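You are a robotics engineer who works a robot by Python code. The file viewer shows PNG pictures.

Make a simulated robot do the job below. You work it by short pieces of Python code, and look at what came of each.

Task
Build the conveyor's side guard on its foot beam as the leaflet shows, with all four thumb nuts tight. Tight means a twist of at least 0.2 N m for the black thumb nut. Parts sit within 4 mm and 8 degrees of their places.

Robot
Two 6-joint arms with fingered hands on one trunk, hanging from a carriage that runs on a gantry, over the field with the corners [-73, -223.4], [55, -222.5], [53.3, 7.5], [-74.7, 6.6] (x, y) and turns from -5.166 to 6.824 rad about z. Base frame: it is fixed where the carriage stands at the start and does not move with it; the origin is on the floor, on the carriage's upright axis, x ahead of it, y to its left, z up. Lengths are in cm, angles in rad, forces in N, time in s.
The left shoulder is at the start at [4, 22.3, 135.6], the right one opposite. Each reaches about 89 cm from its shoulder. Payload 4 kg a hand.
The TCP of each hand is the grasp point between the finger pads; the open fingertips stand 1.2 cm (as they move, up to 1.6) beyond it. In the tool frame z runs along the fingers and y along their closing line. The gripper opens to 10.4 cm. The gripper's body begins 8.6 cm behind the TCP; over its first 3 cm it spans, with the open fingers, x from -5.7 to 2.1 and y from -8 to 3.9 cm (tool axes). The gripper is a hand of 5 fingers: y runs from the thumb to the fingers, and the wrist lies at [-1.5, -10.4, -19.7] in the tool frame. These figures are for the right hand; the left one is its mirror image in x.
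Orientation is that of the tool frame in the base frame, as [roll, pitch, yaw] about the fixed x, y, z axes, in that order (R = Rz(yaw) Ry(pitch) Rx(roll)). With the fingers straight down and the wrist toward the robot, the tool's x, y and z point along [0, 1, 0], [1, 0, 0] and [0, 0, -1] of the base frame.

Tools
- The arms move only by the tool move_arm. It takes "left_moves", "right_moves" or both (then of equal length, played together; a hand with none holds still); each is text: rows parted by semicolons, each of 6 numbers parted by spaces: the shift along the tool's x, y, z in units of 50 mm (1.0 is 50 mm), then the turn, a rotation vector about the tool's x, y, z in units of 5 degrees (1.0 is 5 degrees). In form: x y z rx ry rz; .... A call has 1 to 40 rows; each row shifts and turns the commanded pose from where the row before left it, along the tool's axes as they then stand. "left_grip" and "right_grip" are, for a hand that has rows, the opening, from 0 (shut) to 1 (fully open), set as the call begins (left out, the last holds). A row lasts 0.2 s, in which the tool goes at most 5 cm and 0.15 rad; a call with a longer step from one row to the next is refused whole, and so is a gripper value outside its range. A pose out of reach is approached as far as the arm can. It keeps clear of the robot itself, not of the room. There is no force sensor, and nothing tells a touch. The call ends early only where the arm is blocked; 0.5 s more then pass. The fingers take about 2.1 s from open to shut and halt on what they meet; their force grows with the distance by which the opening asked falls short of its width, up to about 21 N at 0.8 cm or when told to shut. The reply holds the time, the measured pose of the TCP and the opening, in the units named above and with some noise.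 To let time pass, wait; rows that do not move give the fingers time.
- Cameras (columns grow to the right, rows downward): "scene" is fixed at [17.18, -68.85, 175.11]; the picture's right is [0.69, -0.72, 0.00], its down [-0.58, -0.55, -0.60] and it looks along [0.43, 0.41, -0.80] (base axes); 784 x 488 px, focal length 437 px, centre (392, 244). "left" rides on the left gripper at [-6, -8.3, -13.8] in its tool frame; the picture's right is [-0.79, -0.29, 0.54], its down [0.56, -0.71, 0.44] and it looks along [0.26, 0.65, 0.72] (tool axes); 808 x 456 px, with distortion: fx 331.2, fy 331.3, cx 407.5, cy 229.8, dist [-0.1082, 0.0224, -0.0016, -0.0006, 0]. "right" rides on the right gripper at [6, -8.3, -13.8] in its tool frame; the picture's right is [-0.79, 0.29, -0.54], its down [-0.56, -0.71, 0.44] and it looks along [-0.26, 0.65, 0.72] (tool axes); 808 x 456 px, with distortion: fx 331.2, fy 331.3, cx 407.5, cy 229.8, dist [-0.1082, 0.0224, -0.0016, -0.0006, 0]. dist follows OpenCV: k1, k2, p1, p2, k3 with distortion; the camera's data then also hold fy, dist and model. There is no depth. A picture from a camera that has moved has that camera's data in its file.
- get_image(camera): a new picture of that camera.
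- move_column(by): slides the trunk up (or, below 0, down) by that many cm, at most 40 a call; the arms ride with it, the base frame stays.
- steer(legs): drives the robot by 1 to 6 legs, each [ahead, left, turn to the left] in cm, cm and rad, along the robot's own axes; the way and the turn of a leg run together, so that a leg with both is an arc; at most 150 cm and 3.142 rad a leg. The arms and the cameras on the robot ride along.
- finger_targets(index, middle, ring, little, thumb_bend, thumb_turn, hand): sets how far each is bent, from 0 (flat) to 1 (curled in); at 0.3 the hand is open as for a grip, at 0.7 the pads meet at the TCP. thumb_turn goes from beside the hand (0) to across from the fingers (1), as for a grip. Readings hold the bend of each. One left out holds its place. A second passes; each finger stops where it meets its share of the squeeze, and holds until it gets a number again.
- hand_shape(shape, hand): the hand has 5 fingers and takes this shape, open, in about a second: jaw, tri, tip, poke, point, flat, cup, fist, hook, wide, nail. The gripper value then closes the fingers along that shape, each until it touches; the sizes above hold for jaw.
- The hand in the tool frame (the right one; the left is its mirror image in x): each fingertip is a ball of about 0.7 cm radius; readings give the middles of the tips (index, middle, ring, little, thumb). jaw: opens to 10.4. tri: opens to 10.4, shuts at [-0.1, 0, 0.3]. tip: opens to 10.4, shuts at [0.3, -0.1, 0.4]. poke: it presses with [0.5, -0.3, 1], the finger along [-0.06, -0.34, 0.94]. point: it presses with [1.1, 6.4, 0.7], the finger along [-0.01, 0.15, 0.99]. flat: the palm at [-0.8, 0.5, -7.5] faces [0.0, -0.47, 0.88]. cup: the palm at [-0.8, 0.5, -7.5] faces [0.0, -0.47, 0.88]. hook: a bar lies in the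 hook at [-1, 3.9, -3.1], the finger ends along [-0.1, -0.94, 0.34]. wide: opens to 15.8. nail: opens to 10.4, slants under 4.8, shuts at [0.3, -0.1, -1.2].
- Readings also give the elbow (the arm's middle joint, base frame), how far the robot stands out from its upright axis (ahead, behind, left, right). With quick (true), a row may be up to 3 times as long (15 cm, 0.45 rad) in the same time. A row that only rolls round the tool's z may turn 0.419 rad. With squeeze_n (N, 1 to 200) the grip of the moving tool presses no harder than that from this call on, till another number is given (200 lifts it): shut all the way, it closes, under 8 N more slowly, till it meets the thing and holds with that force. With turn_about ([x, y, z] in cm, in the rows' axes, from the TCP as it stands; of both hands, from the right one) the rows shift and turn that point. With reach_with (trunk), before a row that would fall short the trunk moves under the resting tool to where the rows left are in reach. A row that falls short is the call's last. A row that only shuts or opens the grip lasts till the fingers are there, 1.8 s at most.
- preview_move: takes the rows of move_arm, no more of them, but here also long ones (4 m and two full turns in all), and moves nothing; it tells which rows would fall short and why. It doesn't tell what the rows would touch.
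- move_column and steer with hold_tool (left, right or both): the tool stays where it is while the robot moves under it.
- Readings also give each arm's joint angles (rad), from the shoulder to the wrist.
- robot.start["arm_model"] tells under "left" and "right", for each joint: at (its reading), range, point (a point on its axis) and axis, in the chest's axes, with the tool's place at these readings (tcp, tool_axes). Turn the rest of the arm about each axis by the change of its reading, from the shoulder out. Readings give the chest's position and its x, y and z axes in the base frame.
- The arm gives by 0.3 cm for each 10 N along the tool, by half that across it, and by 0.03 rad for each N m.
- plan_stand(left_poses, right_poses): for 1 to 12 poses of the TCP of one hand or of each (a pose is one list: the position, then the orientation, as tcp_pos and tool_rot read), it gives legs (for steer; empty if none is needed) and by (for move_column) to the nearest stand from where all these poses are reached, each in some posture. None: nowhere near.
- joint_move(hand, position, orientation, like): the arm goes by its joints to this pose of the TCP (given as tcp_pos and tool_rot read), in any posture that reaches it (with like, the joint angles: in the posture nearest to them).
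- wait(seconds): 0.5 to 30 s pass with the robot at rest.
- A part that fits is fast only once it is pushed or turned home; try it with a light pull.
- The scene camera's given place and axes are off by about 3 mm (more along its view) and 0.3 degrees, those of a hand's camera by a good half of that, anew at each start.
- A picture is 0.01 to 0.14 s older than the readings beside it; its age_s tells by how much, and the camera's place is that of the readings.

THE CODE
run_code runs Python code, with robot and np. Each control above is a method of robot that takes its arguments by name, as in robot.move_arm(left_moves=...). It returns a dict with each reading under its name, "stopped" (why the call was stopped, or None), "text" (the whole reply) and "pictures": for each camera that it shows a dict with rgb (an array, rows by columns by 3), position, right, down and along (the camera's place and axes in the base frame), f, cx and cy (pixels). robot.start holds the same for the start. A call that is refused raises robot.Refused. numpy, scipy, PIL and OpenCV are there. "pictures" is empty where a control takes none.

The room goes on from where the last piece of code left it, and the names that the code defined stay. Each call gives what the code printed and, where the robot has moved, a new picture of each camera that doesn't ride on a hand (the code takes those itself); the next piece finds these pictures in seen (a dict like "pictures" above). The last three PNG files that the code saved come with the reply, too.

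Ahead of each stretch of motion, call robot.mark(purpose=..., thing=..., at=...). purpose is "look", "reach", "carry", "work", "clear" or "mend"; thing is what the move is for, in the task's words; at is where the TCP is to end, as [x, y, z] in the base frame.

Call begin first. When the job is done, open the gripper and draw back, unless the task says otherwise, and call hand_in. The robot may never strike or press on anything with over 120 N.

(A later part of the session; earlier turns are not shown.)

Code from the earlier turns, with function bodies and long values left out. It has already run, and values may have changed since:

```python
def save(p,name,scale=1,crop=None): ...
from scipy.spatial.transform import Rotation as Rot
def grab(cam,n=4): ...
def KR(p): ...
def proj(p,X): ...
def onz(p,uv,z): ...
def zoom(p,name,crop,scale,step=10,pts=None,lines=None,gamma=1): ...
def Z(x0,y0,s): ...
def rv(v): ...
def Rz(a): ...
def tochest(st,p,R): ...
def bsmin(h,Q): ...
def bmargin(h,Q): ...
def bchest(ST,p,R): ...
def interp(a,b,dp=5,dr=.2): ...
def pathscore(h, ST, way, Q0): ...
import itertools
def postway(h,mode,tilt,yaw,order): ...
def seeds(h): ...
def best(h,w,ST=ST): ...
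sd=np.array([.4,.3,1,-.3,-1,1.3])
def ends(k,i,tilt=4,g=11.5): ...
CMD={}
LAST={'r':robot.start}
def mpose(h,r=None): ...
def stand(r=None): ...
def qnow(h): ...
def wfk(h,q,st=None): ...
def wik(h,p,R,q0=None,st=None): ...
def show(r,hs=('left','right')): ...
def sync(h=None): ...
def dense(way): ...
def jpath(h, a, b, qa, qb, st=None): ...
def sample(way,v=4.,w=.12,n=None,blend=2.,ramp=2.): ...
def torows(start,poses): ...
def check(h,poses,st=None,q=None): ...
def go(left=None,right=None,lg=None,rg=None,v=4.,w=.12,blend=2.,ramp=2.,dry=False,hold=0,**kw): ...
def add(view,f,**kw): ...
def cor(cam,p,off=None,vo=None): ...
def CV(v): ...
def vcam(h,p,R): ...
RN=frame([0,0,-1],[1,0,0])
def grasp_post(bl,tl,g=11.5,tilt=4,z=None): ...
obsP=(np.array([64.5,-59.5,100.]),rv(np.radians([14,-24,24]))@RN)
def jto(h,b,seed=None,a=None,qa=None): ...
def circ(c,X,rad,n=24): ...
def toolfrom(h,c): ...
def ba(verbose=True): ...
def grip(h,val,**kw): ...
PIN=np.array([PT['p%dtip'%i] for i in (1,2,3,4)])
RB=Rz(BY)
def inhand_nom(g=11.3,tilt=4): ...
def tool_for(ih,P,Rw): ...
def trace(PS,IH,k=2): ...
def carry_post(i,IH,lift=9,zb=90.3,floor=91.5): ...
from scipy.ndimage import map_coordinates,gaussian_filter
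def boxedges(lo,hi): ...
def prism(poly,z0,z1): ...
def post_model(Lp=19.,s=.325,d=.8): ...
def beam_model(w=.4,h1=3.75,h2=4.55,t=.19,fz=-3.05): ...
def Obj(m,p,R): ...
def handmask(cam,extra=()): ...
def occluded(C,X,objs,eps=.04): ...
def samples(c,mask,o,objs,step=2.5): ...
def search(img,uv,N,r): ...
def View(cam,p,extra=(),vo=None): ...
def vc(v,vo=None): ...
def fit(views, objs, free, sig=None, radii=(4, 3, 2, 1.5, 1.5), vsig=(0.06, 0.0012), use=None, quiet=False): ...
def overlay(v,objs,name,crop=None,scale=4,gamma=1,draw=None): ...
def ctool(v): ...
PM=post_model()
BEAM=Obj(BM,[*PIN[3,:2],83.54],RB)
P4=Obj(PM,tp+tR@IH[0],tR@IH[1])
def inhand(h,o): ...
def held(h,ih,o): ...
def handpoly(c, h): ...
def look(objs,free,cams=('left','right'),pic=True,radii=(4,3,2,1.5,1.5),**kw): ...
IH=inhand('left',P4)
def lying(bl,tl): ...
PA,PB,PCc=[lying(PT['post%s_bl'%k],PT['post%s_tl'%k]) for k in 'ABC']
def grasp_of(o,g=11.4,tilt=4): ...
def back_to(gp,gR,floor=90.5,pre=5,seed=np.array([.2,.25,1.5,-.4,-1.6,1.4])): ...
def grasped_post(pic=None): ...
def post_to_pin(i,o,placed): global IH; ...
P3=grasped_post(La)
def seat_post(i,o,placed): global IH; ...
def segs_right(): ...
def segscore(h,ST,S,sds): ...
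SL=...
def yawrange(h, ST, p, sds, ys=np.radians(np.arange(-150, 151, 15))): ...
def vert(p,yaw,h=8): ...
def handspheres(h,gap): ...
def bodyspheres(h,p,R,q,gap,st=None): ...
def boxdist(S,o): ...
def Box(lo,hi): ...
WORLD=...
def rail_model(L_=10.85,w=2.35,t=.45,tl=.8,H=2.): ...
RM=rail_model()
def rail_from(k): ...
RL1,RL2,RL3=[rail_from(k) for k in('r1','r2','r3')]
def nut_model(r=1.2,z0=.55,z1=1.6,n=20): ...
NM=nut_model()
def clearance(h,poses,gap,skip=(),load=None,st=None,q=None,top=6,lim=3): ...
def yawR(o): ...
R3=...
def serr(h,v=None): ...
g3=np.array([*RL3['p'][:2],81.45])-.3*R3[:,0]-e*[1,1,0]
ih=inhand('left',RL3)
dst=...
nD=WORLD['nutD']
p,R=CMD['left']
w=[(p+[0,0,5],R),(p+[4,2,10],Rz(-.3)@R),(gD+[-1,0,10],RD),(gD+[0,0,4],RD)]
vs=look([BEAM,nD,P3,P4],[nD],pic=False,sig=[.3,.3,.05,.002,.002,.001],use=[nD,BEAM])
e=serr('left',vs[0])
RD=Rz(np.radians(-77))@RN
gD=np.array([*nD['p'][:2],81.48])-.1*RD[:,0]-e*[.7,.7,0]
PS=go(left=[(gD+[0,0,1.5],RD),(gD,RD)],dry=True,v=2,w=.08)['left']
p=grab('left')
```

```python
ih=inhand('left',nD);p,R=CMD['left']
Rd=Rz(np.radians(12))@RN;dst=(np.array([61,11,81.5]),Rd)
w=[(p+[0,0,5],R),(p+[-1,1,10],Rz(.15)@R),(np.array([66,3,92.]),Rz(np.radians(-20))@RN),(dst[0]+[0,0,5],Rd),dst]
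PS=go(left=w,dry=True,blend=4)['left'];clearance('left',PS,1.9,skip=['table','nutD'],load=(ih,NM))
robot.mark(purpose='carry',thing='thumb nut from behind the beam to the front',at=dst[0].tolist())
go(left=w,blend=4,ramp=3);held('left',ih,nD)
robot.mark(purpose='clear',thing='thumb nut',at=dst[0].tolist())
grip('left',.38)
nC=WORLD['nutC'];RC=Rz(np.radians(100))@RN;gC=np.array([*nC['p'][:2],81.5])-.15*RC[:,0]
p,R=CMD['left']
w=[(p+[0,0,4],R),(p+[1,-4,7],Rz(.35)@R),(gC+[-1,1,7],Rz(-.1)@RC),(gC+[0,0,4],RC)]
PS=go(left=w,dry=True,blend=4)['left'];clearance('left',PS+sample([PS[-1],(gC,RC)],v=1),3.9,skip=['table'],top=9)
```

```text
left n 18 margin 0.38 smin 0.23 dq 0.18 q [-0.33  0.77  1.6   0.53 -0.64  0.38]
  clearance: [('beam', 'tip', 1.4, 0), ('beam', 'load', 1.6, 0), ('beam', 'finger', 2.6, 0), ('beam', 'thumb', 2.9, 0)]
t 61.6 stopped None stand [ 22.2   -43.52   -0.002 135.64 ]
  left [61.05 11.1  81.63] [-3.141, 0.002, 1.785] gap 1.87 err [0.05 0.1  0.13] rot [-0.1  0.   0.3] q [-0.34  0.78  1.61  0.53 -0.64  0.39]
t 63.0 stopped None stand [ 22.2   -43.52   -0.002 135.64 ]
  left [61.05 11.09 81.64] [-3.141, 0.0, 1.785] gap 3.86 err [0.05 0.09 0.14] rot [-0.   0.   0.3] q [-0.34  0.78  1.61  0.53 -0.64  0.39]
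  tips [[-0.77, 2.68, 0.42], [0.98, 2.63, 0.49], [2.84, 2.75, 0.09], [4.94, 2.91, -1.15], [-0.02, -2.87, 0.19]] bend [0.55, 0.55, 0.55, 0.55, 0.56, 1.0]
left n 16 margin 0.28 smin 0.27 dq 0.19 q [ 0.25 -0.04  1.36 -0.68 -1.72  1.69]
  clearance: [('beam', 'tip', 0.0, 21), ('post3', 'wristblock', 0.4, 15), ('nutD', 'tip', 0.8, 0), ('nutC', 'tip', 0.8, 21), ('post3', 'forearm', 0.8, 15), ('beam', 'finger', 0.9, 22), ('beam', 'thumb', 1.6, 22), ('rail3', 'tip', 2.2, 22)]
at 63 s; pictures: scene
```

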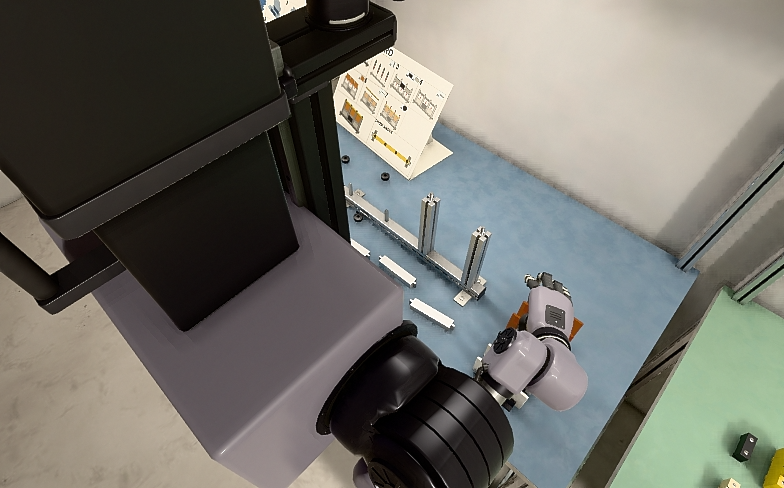

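```python
cD=vc(vs[0]);print('nut C from the close view',onz(cD,Z(250,100,2.5)(854,720),81.6),nC['p'])
for yaw in(92,98,104):
    for lean in(6,10,14):
        RC=rv([0,-np.radians(lean),0])@Rz(np.radians(yaw))@RN;gC=np.array([68.15,-7.35,81.55])-.15*RC[:,0]*[1,1,0]
        q,ok=wik('left',gC,RC,np.array([.25,-.04,1.3,-.6,-1.6,1.7]));print(yaw,lean,ok,q.round(2),end='')
        clearance('left',sample([(gC+[-.5,0,4],RC),(gC,RC)],v=1),3.8,skip=['nutC'],q=q,top=6)
```

```text
nut C from the close view [68.124 -7.265 81.6  ] [68.191 -7.396 80.   ]
92 6 True [ 0.14 -0.04  1.37 -0.68 -1.47  1.7 ]  clearance: [('beam', 'tip', 0.1, 6), ('table', 'tip', 0.3, 6), ('beam', 'finger', 1.0, 6), ('beam', 'thumb', 2.1, 6), ('post3', 'wristblock', 2.5, 0), ('rail3', 'tip', 2.7, 6)]
92 10 True [ 0.1  -0.04  1.41 -0.69 -1.41  1.75]  clearance: [('beam', 'tip', 0.1, 6), ('table', 'tip', 0.2, 6), ('beam', 'finger', 1.2, 6), ('beam', 'thumb', 2.3, 6), ('rail3', 'tip', 2.7, 5)]
92 14 True [ 0.07 -0.04  1.44 -0.7  -1.35  1.79]  clearance: [('beam', 'tip', 0.1, 6), ('table', 'tip', 0.1, 6), ('beam', 'finger', 1.4, 6), ('beam', 'thumb', 2.5, 6), ('rail3', 'tip', 2.6, 6)]
98 6 True [ 0.18 -0.04  1.33 -0.67 -1.53  1.79]  clearance: [('table', 'tip', 0.3, 6), ('beam', 'tip', 0.4, 6), ('beam', 'finger', 1.2, 6), ('post3', 'wristblock', 1.7, 0), ('beam', 'thumb', 1.9, 6), ('post3', 'forearm', 2.1, 0)]
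98 10 True [ 0.14 -0.04  1.38 -0.68 -1.47  1.83]  clearance: [('table', 'tip', 0.2, 6), ('beam', 'tip', 0.4, 6), ('beam', 'finger', 1.4, 6), ('beam', 'thumb', 2.1, 6), ('rail3', 'tip', 2.1, 5), ('post3', 'wristblock', 2.6, 0)]
98 14 True [ 0.1  -0.04  1.42 -0.69 -1.42  1.87]  clearance: [('table', 'tip', 0.1, 6), ('beam', 'tip', 0.3, 6), ('beam', 'finger', 1.6, 6), ('rail3', 'tip', 2.1, 4), ('beam', 'thumb', 2.3, 6), ('rail3', 'finger', 2.9, 6)]
104 6 True [ 0.21 -0.03  1.3  -0.66 -1.59  1.88]  clearance: [('beam', 'tip', 0.0, 6), ('table', 'tip', 0.2, 6), ('post3', 'wristblock', 1.1, 2), ('beam', 'finger', 1.4, 6), ('post3', 'forearm', 1.5, 2), ('rail3', 'tip', 1.7, 6)]
104 10 True [ 0.17 -0.04  1.35 -0.66 -1.54  1.91]  clearance: [('table', 'tip', 0.1, 6), ('beam', 'tip', 0.2, 6), ('beam', 'finger', 1.6, 6), ('rail3', 'tip', 1.6, 5), ('post3', 'wristblock', 1.9, 0), ('beam', 'thumb', 2.0, 6)]
104 14 True [ 0.13 -0.04  1.39 -0.66 -1.48  1.95]  clearance: [('table', 'tip', 0.0, 6), ('beam', 'tip', 0.2, 6), ('rail3', 'tip', 1.6, 6), ('beam', 'finger', 1.8, 6), ('beam', 'thumb', 2.2, 6), ('rail3', 'finger', 2.4, 6)]
at 63 s; pictures: none, as the robot has not moved
```

```python
nC['p'][:2]=[68.14,-7.32]
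RC=rv([0,-np.radians(10),0])@Rz(np.radians(98))@RN;gC=np.array([68.14,-7.32,81.55])-.15*RC[:,0]*[1,1,0]
p,R=CMD['left']
w=[(p+[0,0,4],R),(p+[1,-4,6.5],Rz(.35)@R),(gC+[-1.5,1,6.5],Rz(-.1)@RC),(gC+[-.3,0,3],RC)]
PS=go(left=w,dry=True,blend=3)['left'];clearance('left',PS,3.9,skip=['table'])
robot.mark(purpose='reach',thing='thumb nut at the front of the beam',at=gC.tolist())
go(left=w,blend=3)
vs=look([BEAM,nC,P3,P4],[nC],pic=False,sig=[.3,.3,.05,.002,.002,.001],use=[nC,BEAM])
overlay(vs[0],[BEAM,nC,P3,P4],'l.png',(250,100,808,456),2.5,draw=[nC,BEAM]);save(vs[1]['p'],'r.png',1.5);e=serr('left',vs[0]);print(e)
```

```text
left n 16 margin 0.36 smin 0.27 dq 0.18 q [ 0.13 -0.04  1.48 -0.68 -1.55  1.77]
  clearance: [('nutD', 'tip', 0.8, 0), ('beam', 'tip', 0.8, 15), ('nutC', 'tip', 2.1, 15), ('post3', 'wristblock', 2.6, 15), ('beam', 'finger', 2.9, 15)]
t 66.7 stopped None stand [ 22.2   -43.52   -0.002 135.64 ]
  left [68.03 -7.17 84.62] [-3.12, 0.172, -3.0] gap 3.91 err [0.04 0.13 0.07] rot [0.2 0.1 0. ] q [ 0.13 -0.04  1.49 -0.68 -1.55  1.77]
fit [('l', 36, 0.54), ('l', 154, 0.26), ('r', 31, 0.39), ('r', 128, 0.16)]
  p [68.19 -7.26 79.98] +- [0.02 0.03 0.04] rot vs beam [ 0.01  0.   -0.42] +- [0.11 0.11 0.06]
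  vo [[0.01, 0.04, -0.01, 0.02, -0.02, 0.0], [0.06, -0.01, 0.02, -0.02, -0.03, -0.01]]
[-0.033  0.097  0.013]
at 67 s; pictures: scene, l.png, r.png
```

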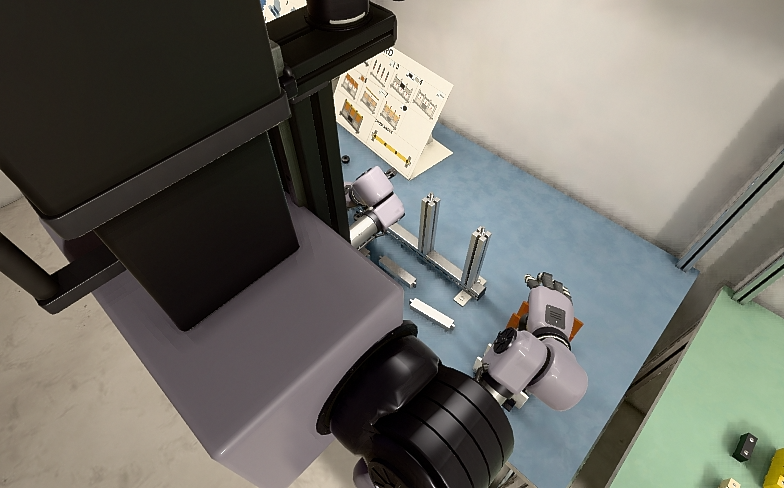

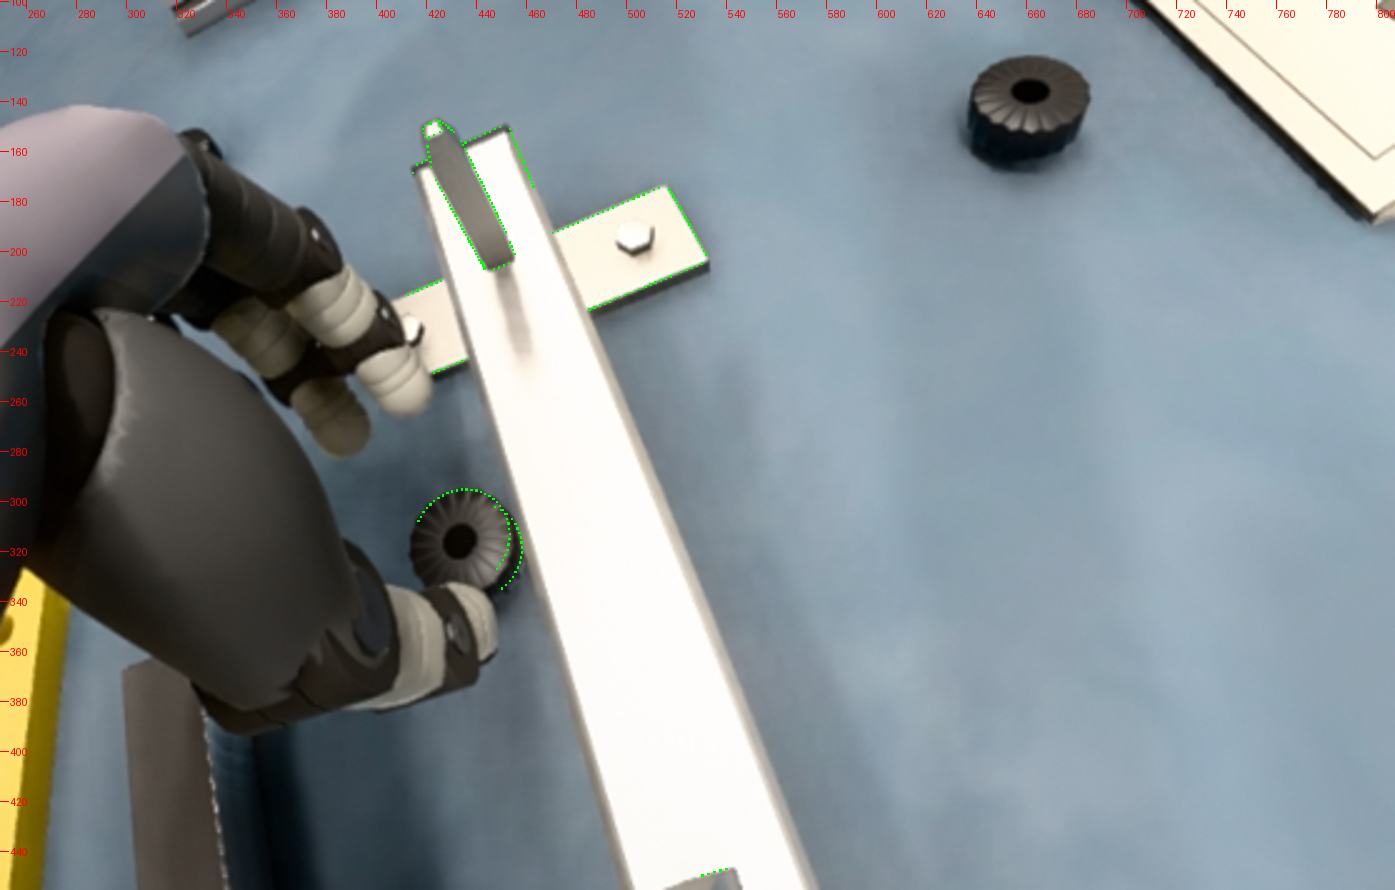

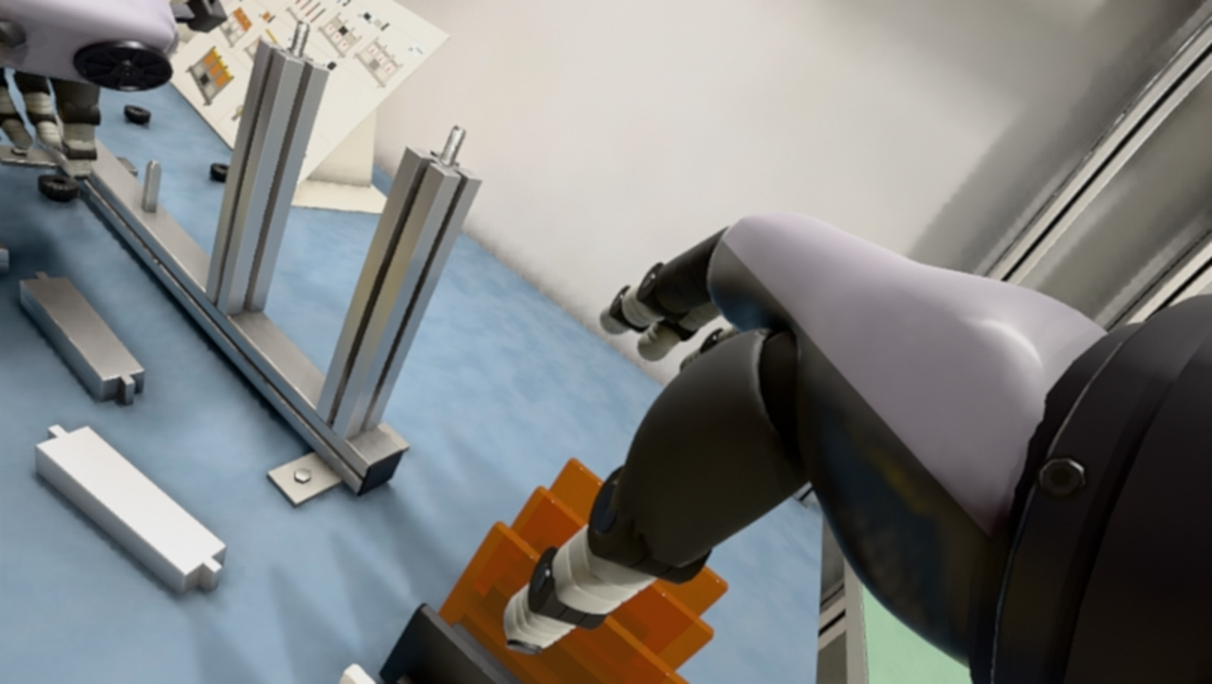

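```python
gC=np.array([*nC['p'][:2],81.55])-.2*RC[:,0]*[-1,-1,0]*0-.15*RC[:,0]*[1,1,0]-e*[1,1,0]+[-.08,0,0]
go(left=[(gC,RC)],v=1.5)
r=grip('left',0,squeeze_n=8)
assert 1.5<r['left_finger_gap']<2.3
ih=inhand('left',nC);p,R=CMD['left'];dst=(np.array([61,3.5,81.55]),Rz(-.14)@R)
w=[(p+[-.5,0,4],R),(dst[0]+[0,0,4],dst[1]),dst]
PS=go(left=w,dry=True,blend=3)['left'];clearance('left',PS,1.9,skip=['table','nutC'],load=(ih,NM))
robot.mark(purpose='carry',thing='thumb nut away from the beam',at=dst[0].tolist())
go(left=w,blend=3,v=3);held('left',ih,nC)
robot.mark(purpose='clear',thing='thumb nut',at=(dst[0]+[0,0,8]).tolist())
grip('left',.4)
ST5=np.array(list(itertools.product([14,17,20,23,26],[-33,-30,-27,-24,-21],[-.2,-.15,-.1,-.05,0,.05,.1],[135.64])),float)
ML=np.r_[segscore('left',ST5,SL[0::2],[sd]),segscore('left',ST5,SL[1::2],[[.1,.3,1.3,1.9,-1.3,-.2]]),segscore('right',ST5,[[obsP,obsP]],[qnow('right'),[.3,.8,1.7,1,-1.4,.5]])]
for j in np.argsort(-ML.min(0))[:6]: print('  ',ST5[j],ML[:,j].round(2))
p=grab('left');save(p,'l.png',1.5)
```

```text
t 67.9 stopped None stand [ 22.2   -43.52   -0.002 135.64 ]
  left [68.23 -7.23 81.57] [-3.12, 0.172, -3.0] gap 3.91 err [-0.06  0.11  0.02] rot [0.2 0.1 0. ] q [ 0.14 -0.04  1.38 -0.68 -1.48  1.83]
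t 69.2 stopped None stand [ 22.2   -43.53   -0.002 135.64 ]
  left [68.23 -7.24 81.6 ] [-3.12, 0.172, -3.001] gap 1.89 err [-0.06  0.1   0.05] rot [ 0.2  0.1 -0. ] q [ 0.14 -0.04  1.38 -0.68 -1.48  1.83]
  tips [[-0.75, 1.52, 0.39], [1.02, 1.72, 0.5], [2.74, 0.95, 0.18], [4.6, 1.2, -1.2], [0.02, -1.8, 0.25]] bend [0.63, 0.62, 0.68, 0.67, 0.62, 1.0]
left n 7 margin 0.36 smin 0.43 dq 0.11 q [-0.12  0.28  1.62 -0.36 -1.38  1.73]
  clearance: [('beam', 'tip', 0.5, 0), ('beam', 'load', 0.6, 0), ('rail3', 'tip', 1.7, 0), ('beam', 'finger', 2.2, 0), ('post3', 'wristblock', 2.7, 0)]
t 71.5 stopped None stand [ 22.2   -43.52   -0.002 135.64 ]
  left [60.99  3.64 81.76] [-3.121, 0.174, -3.141] gap 1.84 err [-0.01  0.14  0.21] rot [ 0.2 -0.1 -0. ] q [-0.13  0.28  1.63 -0.37 -1.39  1.73]
t 73.0 stopped None stand [ 22.2   -43.52   -0.002 135.64 ]
  left [61.01  3.64 81.78] [-3.121, 0.174, -3.141] gap 4.12 err [0.01 0.14 0.23] rot [ 0.2 -0.1 -0. ] q [-0.13  0.28  1.63 -0.37 -1.39  1.73]
  tips [[-0.79, 2.8, 0.36], [1.0, 2.81, 0.33], [2.85, 2.77, 0.15], [4.85, 2.86, -1.14], [0.09, -2.95, 0.34]] bend [0.54, 0.54, 0.54, 0.54, 0.55, 1.0]
   [ 20.   -27.     0.   135.64] [0.34 0.32 0.56 0.55 0.33]
   [ 20.   -30.    -0.1  135.64] [0.32 0.31 0.48 0.42 0.33]
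   [ 20.   -27.    -0.05 135.64] [0.31 0.39 0.54 0.56 0.35]
   [ 17.   -27.    -0.15 135.64] [0.3  0.3  0.46 0.43 0.49]
   [ 17.   -21.    -0.05 135.64] [0.29 0.4  0.52 0.54 0.4 ]
   [ 17.   -24.    -0.1  135.64] [0.29 0.36 0.51 0.54 0.5 ]
at 73 s; pictures: scene, l.png
```

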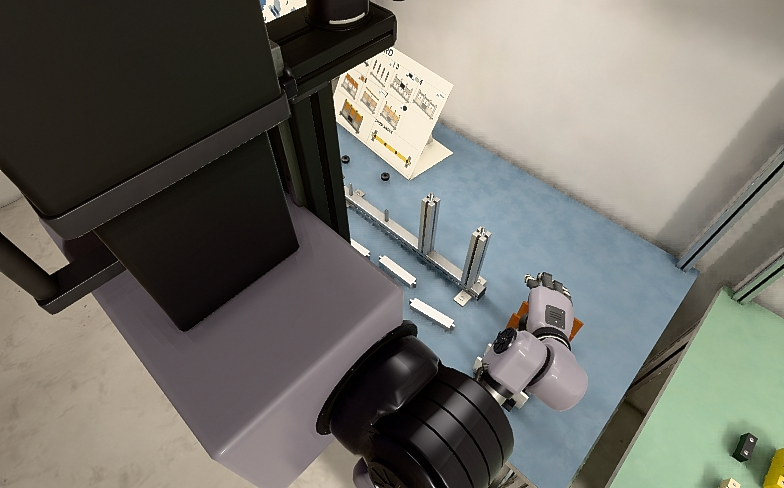

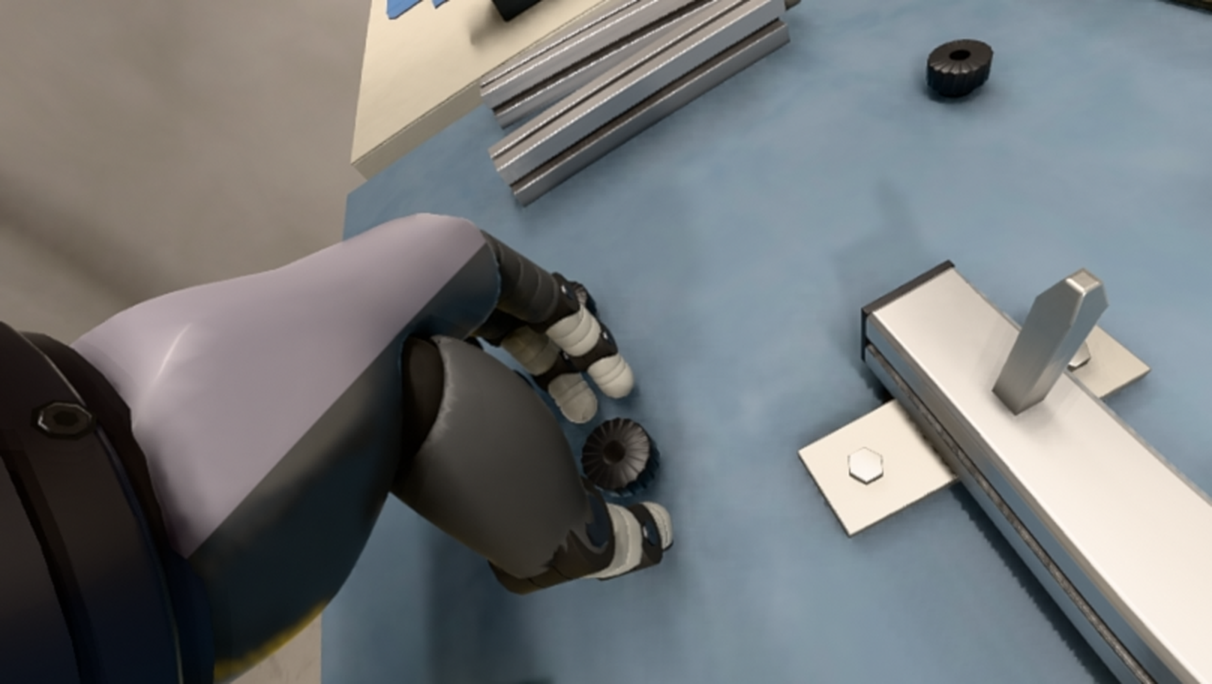

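```python
def steer_to(x,y,hd,hold=None):
    s0=stand();d=Rz(-s0[2])[:2,:2]@(np.array([x,y])-s0[:2]);t=hd-s0[2]
    # an arc's chord is turned by half the turn
    if abs(t)>1e-3: d=Rz(-t/2)[:2,:2]@d*(t/2)/np.sin(t/2)
    kw={'hold_tool':hold} if hold else {}
    r=robot.steer(legs=[[float(d[0]),float(d[1]),float(t)]],**kw);LAST['r']=r;s1=stand()
    for h in CMD:
        if hold in(h,'both'): continue
        p,R=tochest(s0,*CMD[h]);CMD[h]=(Rz(s1[2])@p+s1[[0,1,3]],Rz(s1[2])@R)
    show(r);return r
gp,gR=grasp_of(PB);print(gp)
p,R=CMD['left']
robot.mark(purpose='reach',thing='third post',at=gp.tolist())
w=[(p+[0,0,5],R),(np.array([68,7,91.]),Rz(.05)@gR)]
PS=go(left=w,dry=True,blend=3)['left'];clearance('left',PS,5.2,skip=['table'])
go(left=w,blend=3,lg=.52)
r=steer_to(19,-25.5,-.05,hold='right')
```

```text
[71.696 24.318 81.88 ]
left n 6 margin 0.23 smin 0.42 dq 0.16 q [ 0.3   0.31  1.41 -0.36 -1.78  1.49]
  clearance: [('nutC', 'tip', 1.4, 0), ('nutD', 'tip', 2.5, 0)]
t 74.6 stopped None stand [ 22.19  -43.52   -0.001 135.64 ]
  left [67.82  7.03 91.49] [-3.139, -0.075, -3.034] gap 5.28 err [-0.18  0.03  0.49] rot [-0.2  0.3 -0.1] q [ 0.3   0.32  1.43 -0.35 -1.8   1.48]
t 78.7 stopped None stand [ 19.05  -25.42   -0.055 135.74 ]
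  left [67.24 22.52 91.38] [3.141, -0.069, -3.088] gap 5.28 err [-0.26 -0.05  0.28] rot [ 0.  -0.  -0.2] q [ 0.3   0.32  1.43 -0.35 -1.79  1.48]
  right [ 64.5  -59.73  99.86] [2.677, -0.148, 2.021] gap 10.35 err [ 0.   -0.23 -0.14] rot [ 0.3 -0.1 -0.6] q [-0.26  0.85  2.12  1.1  -0.59 -0.15]
at 79 s; pictures: scene
```

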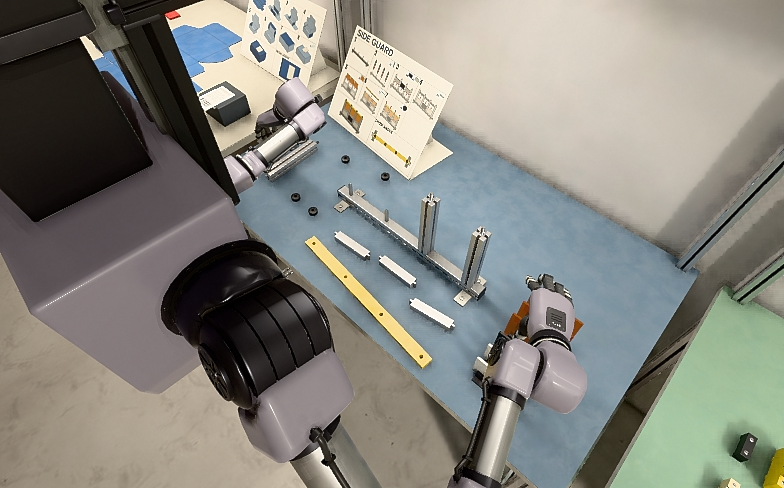

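```python
def resync(h,pic=None):
    p,R=mpose(h);p2,R2=toolfrom(h,pic or grab(h,1))
    pf,Rf=wfk(h,qnow(h))
    CMD[h]=((p+p2*1.5)/2.5,Rot.from_matrix([R,R2]).mean().as_matrix());print('  resync',h,p,p2.round(2),pf.round(2))
resync('left');resync('right')
vs=look([BEAM,PA,PB],[PA,PB],cams=('left',),pic=False,sig=[.2,.2,.03,.002,.002,.02],radii=(3,2,1.5))
gp,gR=grasp_of(PB);print(gp)
w=[(gp+[0,0,5],gR),(gp,gR)]
PS=go(left=w,dry=True,blend=3)['left'];clearance('left',PS,5.3,skip=['table'])
go(left=w,blend=3,v=3)
r=grip('left',0,squeeze_n=200)
La=grab('left',3);save(La,'l.png',1.5)
```

```text
resync left [67.24 22.52 91.38] [67.13 22.48 91.46] [67.25 22.7  91.54]
  resync right [ 64.5  -59.73  99.86] [ 64.5  -59.9   99.88] [ 64.48 -59.74 100.09]
fit [('l', 426, 0.2), ('l', 516, 0.18)]
  p [60.88 34.49 81.46] +- [0.07 0.08 0.03] rot vs beam [72.74 63.4  63.59] +- [0.11 0.11 0.15]
  p [60.18 23.56 81.47] +- [0.07 0.06 0.03] rot vs beam [67.95 71.54 71.65] +- [0.11 0.11 0.1 ]
  vo [[0.03, -0.01, 0.02, -0.0, -0.02, -0.0]]
[71.559 24.259 81.88 ]
left n 5 margin 0.24 smin 0.27 dq 0.21 q [ 0.48  0.26  0.85 -0.42 -1.41  1.62]
  clearance: [('postB', 'tip', 1.1, 4), ('postB', 'finger', 2.2, 4), ('postA', 'tip', 2.9, 4)]
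t 80.3 stopped None stand [ 19.05  -25.45   -0.055 135.74 ]
  left [71.75 24.22 81.9 ] [3.138, -0.069, -3.079] gap 5.28 err [ 0.19 -0.04  0.02] rot [ 0.2 -0.   0. ] q [ 0.48  0.26  0.85 -0.42 -1.41  1.62]
t 82.0 stopped None stand [ 19.05  -25.46   -0.055 135.74 ]
  left [71.73 24.2  81.89] [3.138, -0.069, -3.079] gap 2.54 err [ 0.17 -0.06  0.01] rot [ 0.2 -0.   0. ] q [ 0.48  0.26  0.85 -0.42 -1.41  1.62]
  tips [[-0.71, 1.74, 0.39], [1.02, 1.99, 0.34], [2.83, 2.04, -0.02], [4.78, 1.68, -1.23], [0.03, -2.01, 0.19]] bend [0.62, 0.61, 0.6, 0.63, 0.59, 1.0]
at 82 s; pictures: scene, l.png
```

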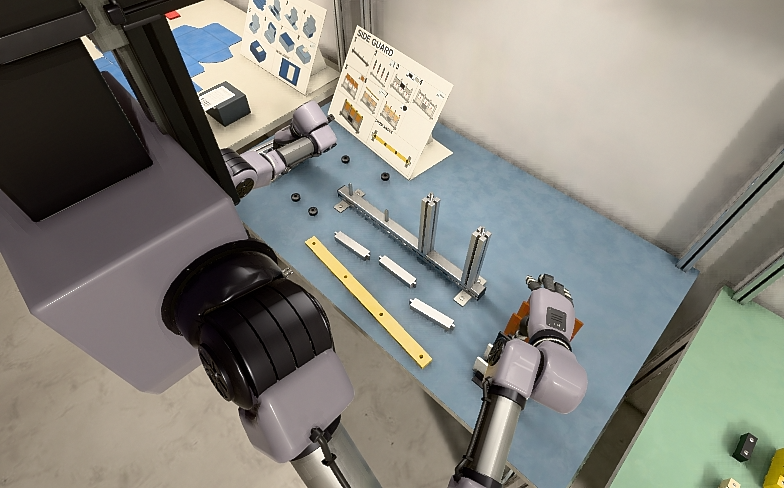

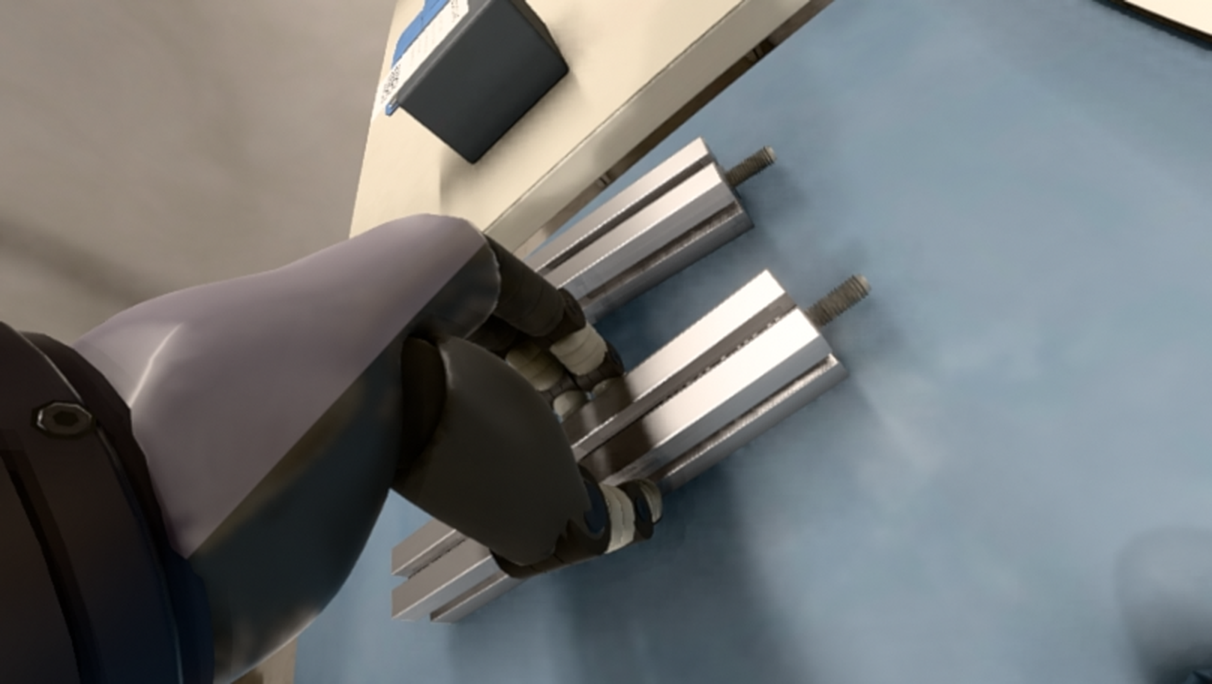

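```python
def post_to_pin(i,o,placed,name):
    global IH
    IH=inhand('left',o);w=carry_post(i,IH,zb=89.2)
    PS=go(left=w,dry=True,blend=4,v=3.5,w=.11)['left'];clearance('left',PS,2.3,skip=['table',name],load=(IH,PM))
    robot.mark(purpose='carry',thing='post',at=w[-1][0].tolist())
    go(left=w,blend=4,v=3.5,w=.11);held('left',IH,o)
    vs=look([BEAM,o]+placed,[o],cams=('left','right','scene'),pic=False,use=[BEAM,o],radii=(5,4,3,2,1.5,1.5));print(PIN[i]);overlay(vs[1],[BEAM,o]+placed,'r.png',draw=[o,BEAM]);overlay(vs[0],[BEAM,o]+placed,'l.png',(200,160,600,456),3,draw=[o,BEAM]);return vs
P2=Obj(PM,PB['p'],PB['R']);P2['R']=CMD['left'][1]@IH[1]
v=View('left',La);fit([v],[P2],[P2],sig=[.4,.4,.1,.03,.03,.05],radii=(5,4,3,2,1.5),vsig=(.002,.0001))
vs=post_to_pin(1,P2,[P3,P4],'postB')
```

```text
fit [('l', 285, 0.56)]
  p [60.14 23.49 81.59] +- [0.01 0.02 0.03] rot vs beam [65.9  73.33 72.57] +- [0.43 0.38 0.24]
  vo [[0.0, 0.0, 0.0, 0.0, -0.0, 0.0]]
left n 26 margin 0.24 smin 0.26 dq 0.16 q [ 0.01  0.27  1.78  1.6  -0.82  0.25]
  clearance: [('beam', 'load', 1.7, 25)]
t 87.8 stopped None stand [ 19.04  -25.46   -0.055 135.74 ]
  left [ 71.03 -15.24 100.58] [2.683, 1.488, 1.138] gap 2.13 err [-0.03 -0.08 -0.06] rot [0.  0.  0.1] q [ 0.01  0.27  1.78  1.59 -0.82  0.26]
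fit [('l', 47, 0.26), ('l', 190, 0.21), ('r', 164, 0.3), ('r', 123, 0.38), ('s', 70, 0.3), ('s', 118, 0.22)]
  p [ 71.5  -15.06  89.07] +- [0.02 0.03 0.05] rot vs beam [-0.66 -1.35  1.31] +- [0.2  0.13 0.4 ]
  vo [[-0.01, 0.03, -0.05, 0.04, 0.0, -0.02], [-0.01, -0.06, -0.01, -0.05, 0.06, -0.06], [-0.02, 0.01, -0.02, 0.02, 0.04, 0.03]]
[ 71.427 -15.401  88.092]
at 88 s; pictures: scene, r.png, l.png
```

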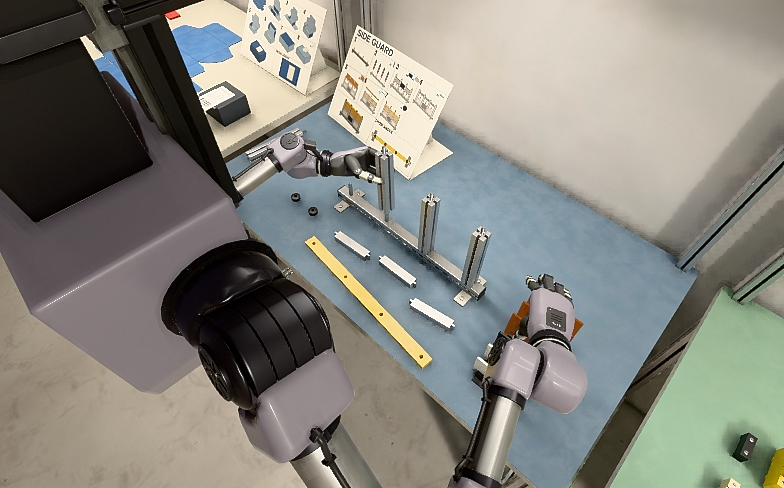

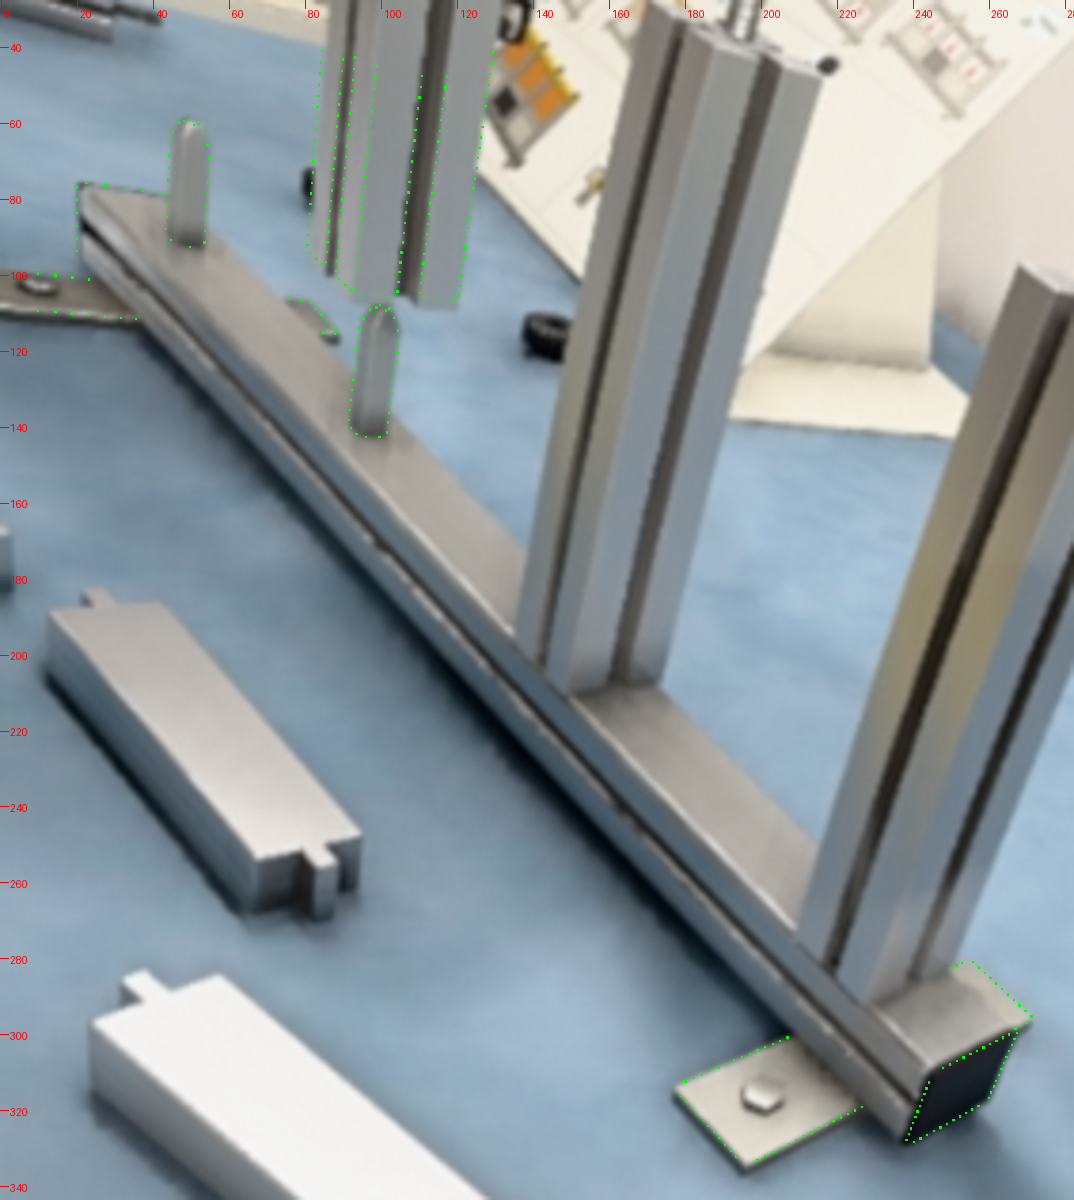

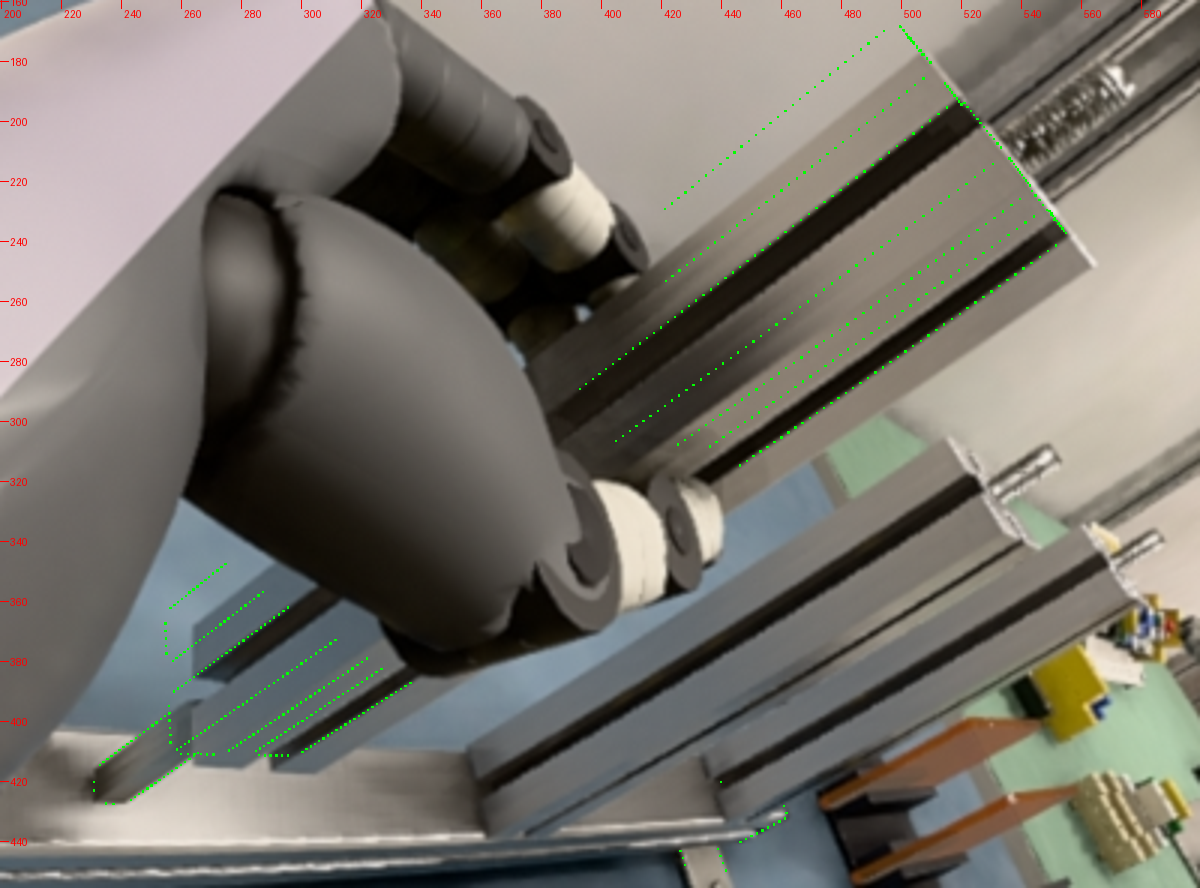

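```python
def gradimg(v,sg):
    k=('g',sg)
    if k not in v:
        im=np.sqrt(v['img']/255.)*255;v[k]=(np.stack([gaussian_filter(im[...,c],sg,order=(0,1)) for c in range(3)],-1),np.stack([gaussian_filter(im[...,c],sg,order=(1,0)) for c in range(3)],-1))
    return v[k]
def coarse(views,objs,o,sig,centre=(0,0,0),n=1500,seed=0):
    rs=np.random.RandomState(seed);data=[]
    for v in views:
        c=vc(v);X,uv,N=samples(c,v['mask'],o,objs,4)
        if len(X)>3: data.append((v,c,X,N))
    cen=np.array(centre,float);C=o['p']+o['R']@cen
    def score(x,sg):
        R=rv(x[3:])@o['R'];s=0
        for v,c,X,N in data:
            uv=proj(c,C+x[:3]+(X-cen)@R.T);gx,gy=gradimg(v,sg);H_,W_=v['mask'].shape
            i=np.clip(np.round(uv[:,1]).astype(int),0,H_-1);j=np.clip(np.round(uv[:,0]).astype(int),0,W_-1)
            g=np.linalg.norm(gx[i,j]*N[:,:1]+gy[i,j]*N[:,1:],axis=1)*sg;s+=np.sqrt(np.minimum(g,25)).sum()
        return s
    sig=np.array(sig,float);P=rs.randn(n,6)*sig;P[0]=0
    for sg,keep,sh in[(2.,20,.3),(1.5,10,.15),(1.,5,.07),(1.,1,0)]:
        sc=np.array([score(x,sg) for x in P]);top=P[np.argsort(-sc)[:keep]]
        P=np.r_[top,np.repeat(top,500//keep,0)+rs.randn(keep*(500//keep),6)*sig*sh]
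    x=top[0];R=rv(x[3:])@o['R'];o['p']=C+x[:3]-R@cen;o['R']=R;print('  coarse',x[:3].round(2),np.degrees(x[3:]).round(1))
coarse(vs,[BEAM,P2,P3,P4],P2,[.4,.4,.3,.025,.025,.04],(0,0,11))
fit(vs,[BEAM,P2,P3,P4],[P2],use=[BEAM,P2,P3,P4][:2],radii=(3,2,1.5,1.5))
overlay(vs[1],[BEAM,P2,P3,P4],'r.png',(0,0,180,200),5,draw=[P2,BEAM]);overlay(vs[0],[BEAM,P2,P3,P4],'l.png',(200,160,600,456),3,draw=[P2,BEAM])
```

```text
coarse [-0.3  -0.58 -0.02] [-0.  -0.4 -4. ]
fit [('l', 50, 0.25), ('l', 451, 0.19), ('r', 164, 0.22), ('r', 130, 0.19), ('s', 68, 0.18), ('s', 122, 0.13)]
  p [ 71.25 -15.68  89.04] +- [0.02 0.03 0.04] rot vs beam [-0.78 -1.48 -1.99] +- [0.14 0.1  0.25]
  vo [[-0.02, 0.04, 0.02, 0.03, 0.01, 0.01], [-0.02, -0.06, -0.03, -0.07, 0.05, -0.04], [0.01, 0.0, -0.01, 0.0, -0.01, -0.0]]
at 88 s; pictures: r.png, l.png
```

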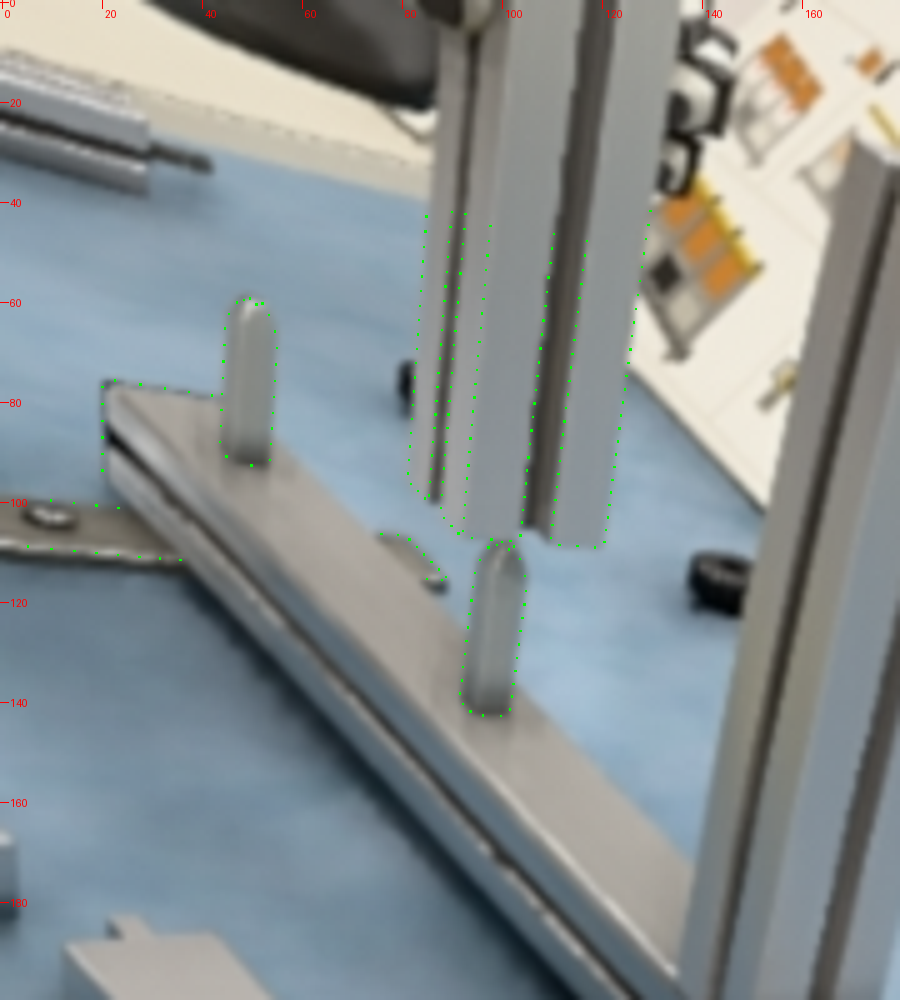

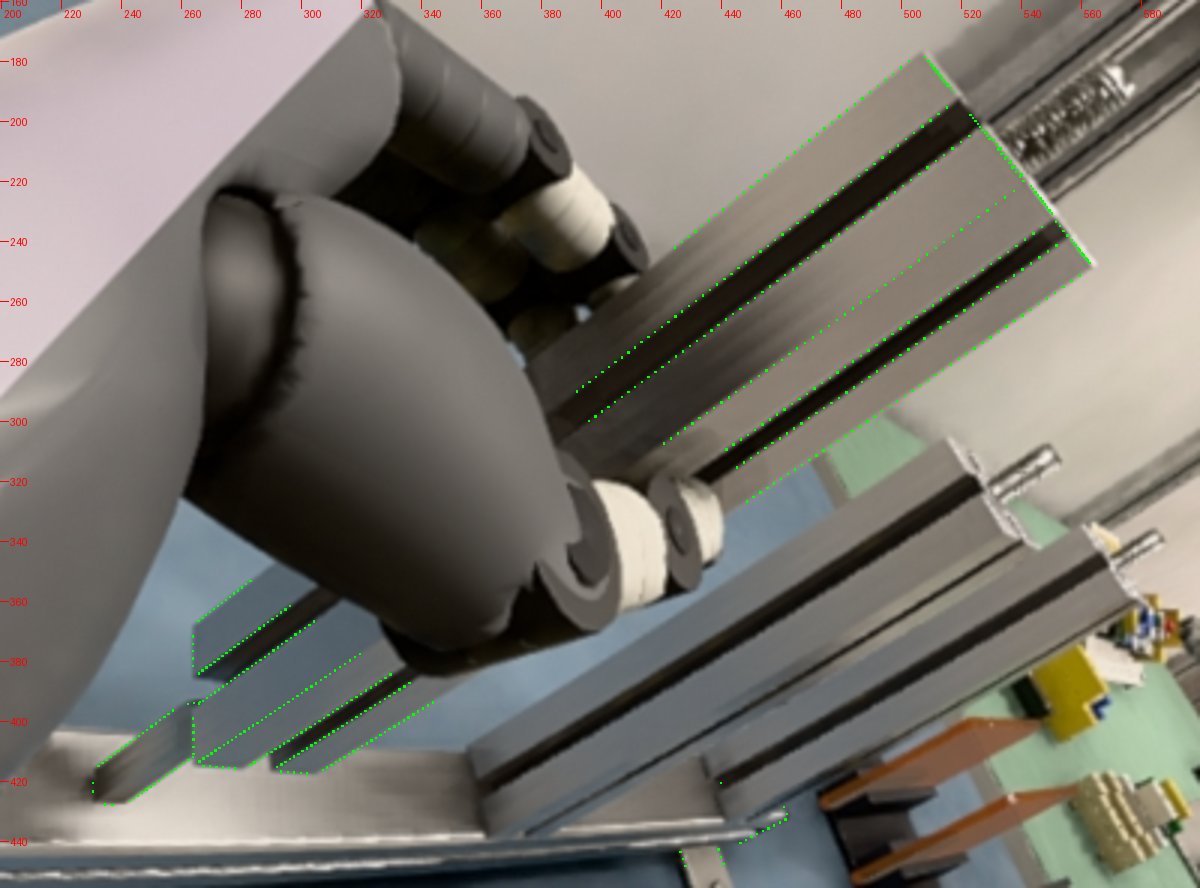

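```python
vs=seat_post(1,P2,[P3,P4]);print(PIN[1])
WORLD['post2']=P2;WORLD.pop('postB')
gp,gR=grasp_of(PA);w=back_to(gp,gR)+[(gp,gR)]
PS=go(left=w,dry=True,blend=3,ramp=3)['left'];clearance('left',PS,5.3,skip=['table'])
```

```text
t 90.6 stopped None stand [ 19.07  -25.44   -0.055 135.75 ]
  left [ 71.6  -15.05  95.25] [2.97, 1.481, 1.459] gap 2.12 err [ 0.07 -0.01  0.17] rot [ 0.  -0.2  0.1] q [ 0.02  0.24  1.61  1.66 -0.81  0.08]
fit [('l', 21, 0.57), ('l', 407, 0.18), ('r', 118, 0.27), ('r', 149, 0.21)]
  p [ 71.4  -15.45  83.38] +- [0.03 0.06 0.05] rot vs beam [0.17 0.42 0.02] +- [0.13 0.09 0.25]
  vo [[-0.04, -0.0, 0.01, 0.01, 0.03, -0.03], [-0.02, -0.07, -0.02, -0.06, 0.05, -0.05]]
[ 71.427 -15.401  88.092]
left n 24 margin 0.50 smin 0.20 dq 0.17 q [ 0.53  0.4   0.68 -0.32 -1.14  1.4 ]
  clearance: [('post2', 'tip', 1.1, 0), ('postA', 'tip', 1.1, 23), ('postA', 'finger', 2.2, 23), ('post2', 'finger', 2.8, 0)]
at 91 s; pictures: scene, r.png
```

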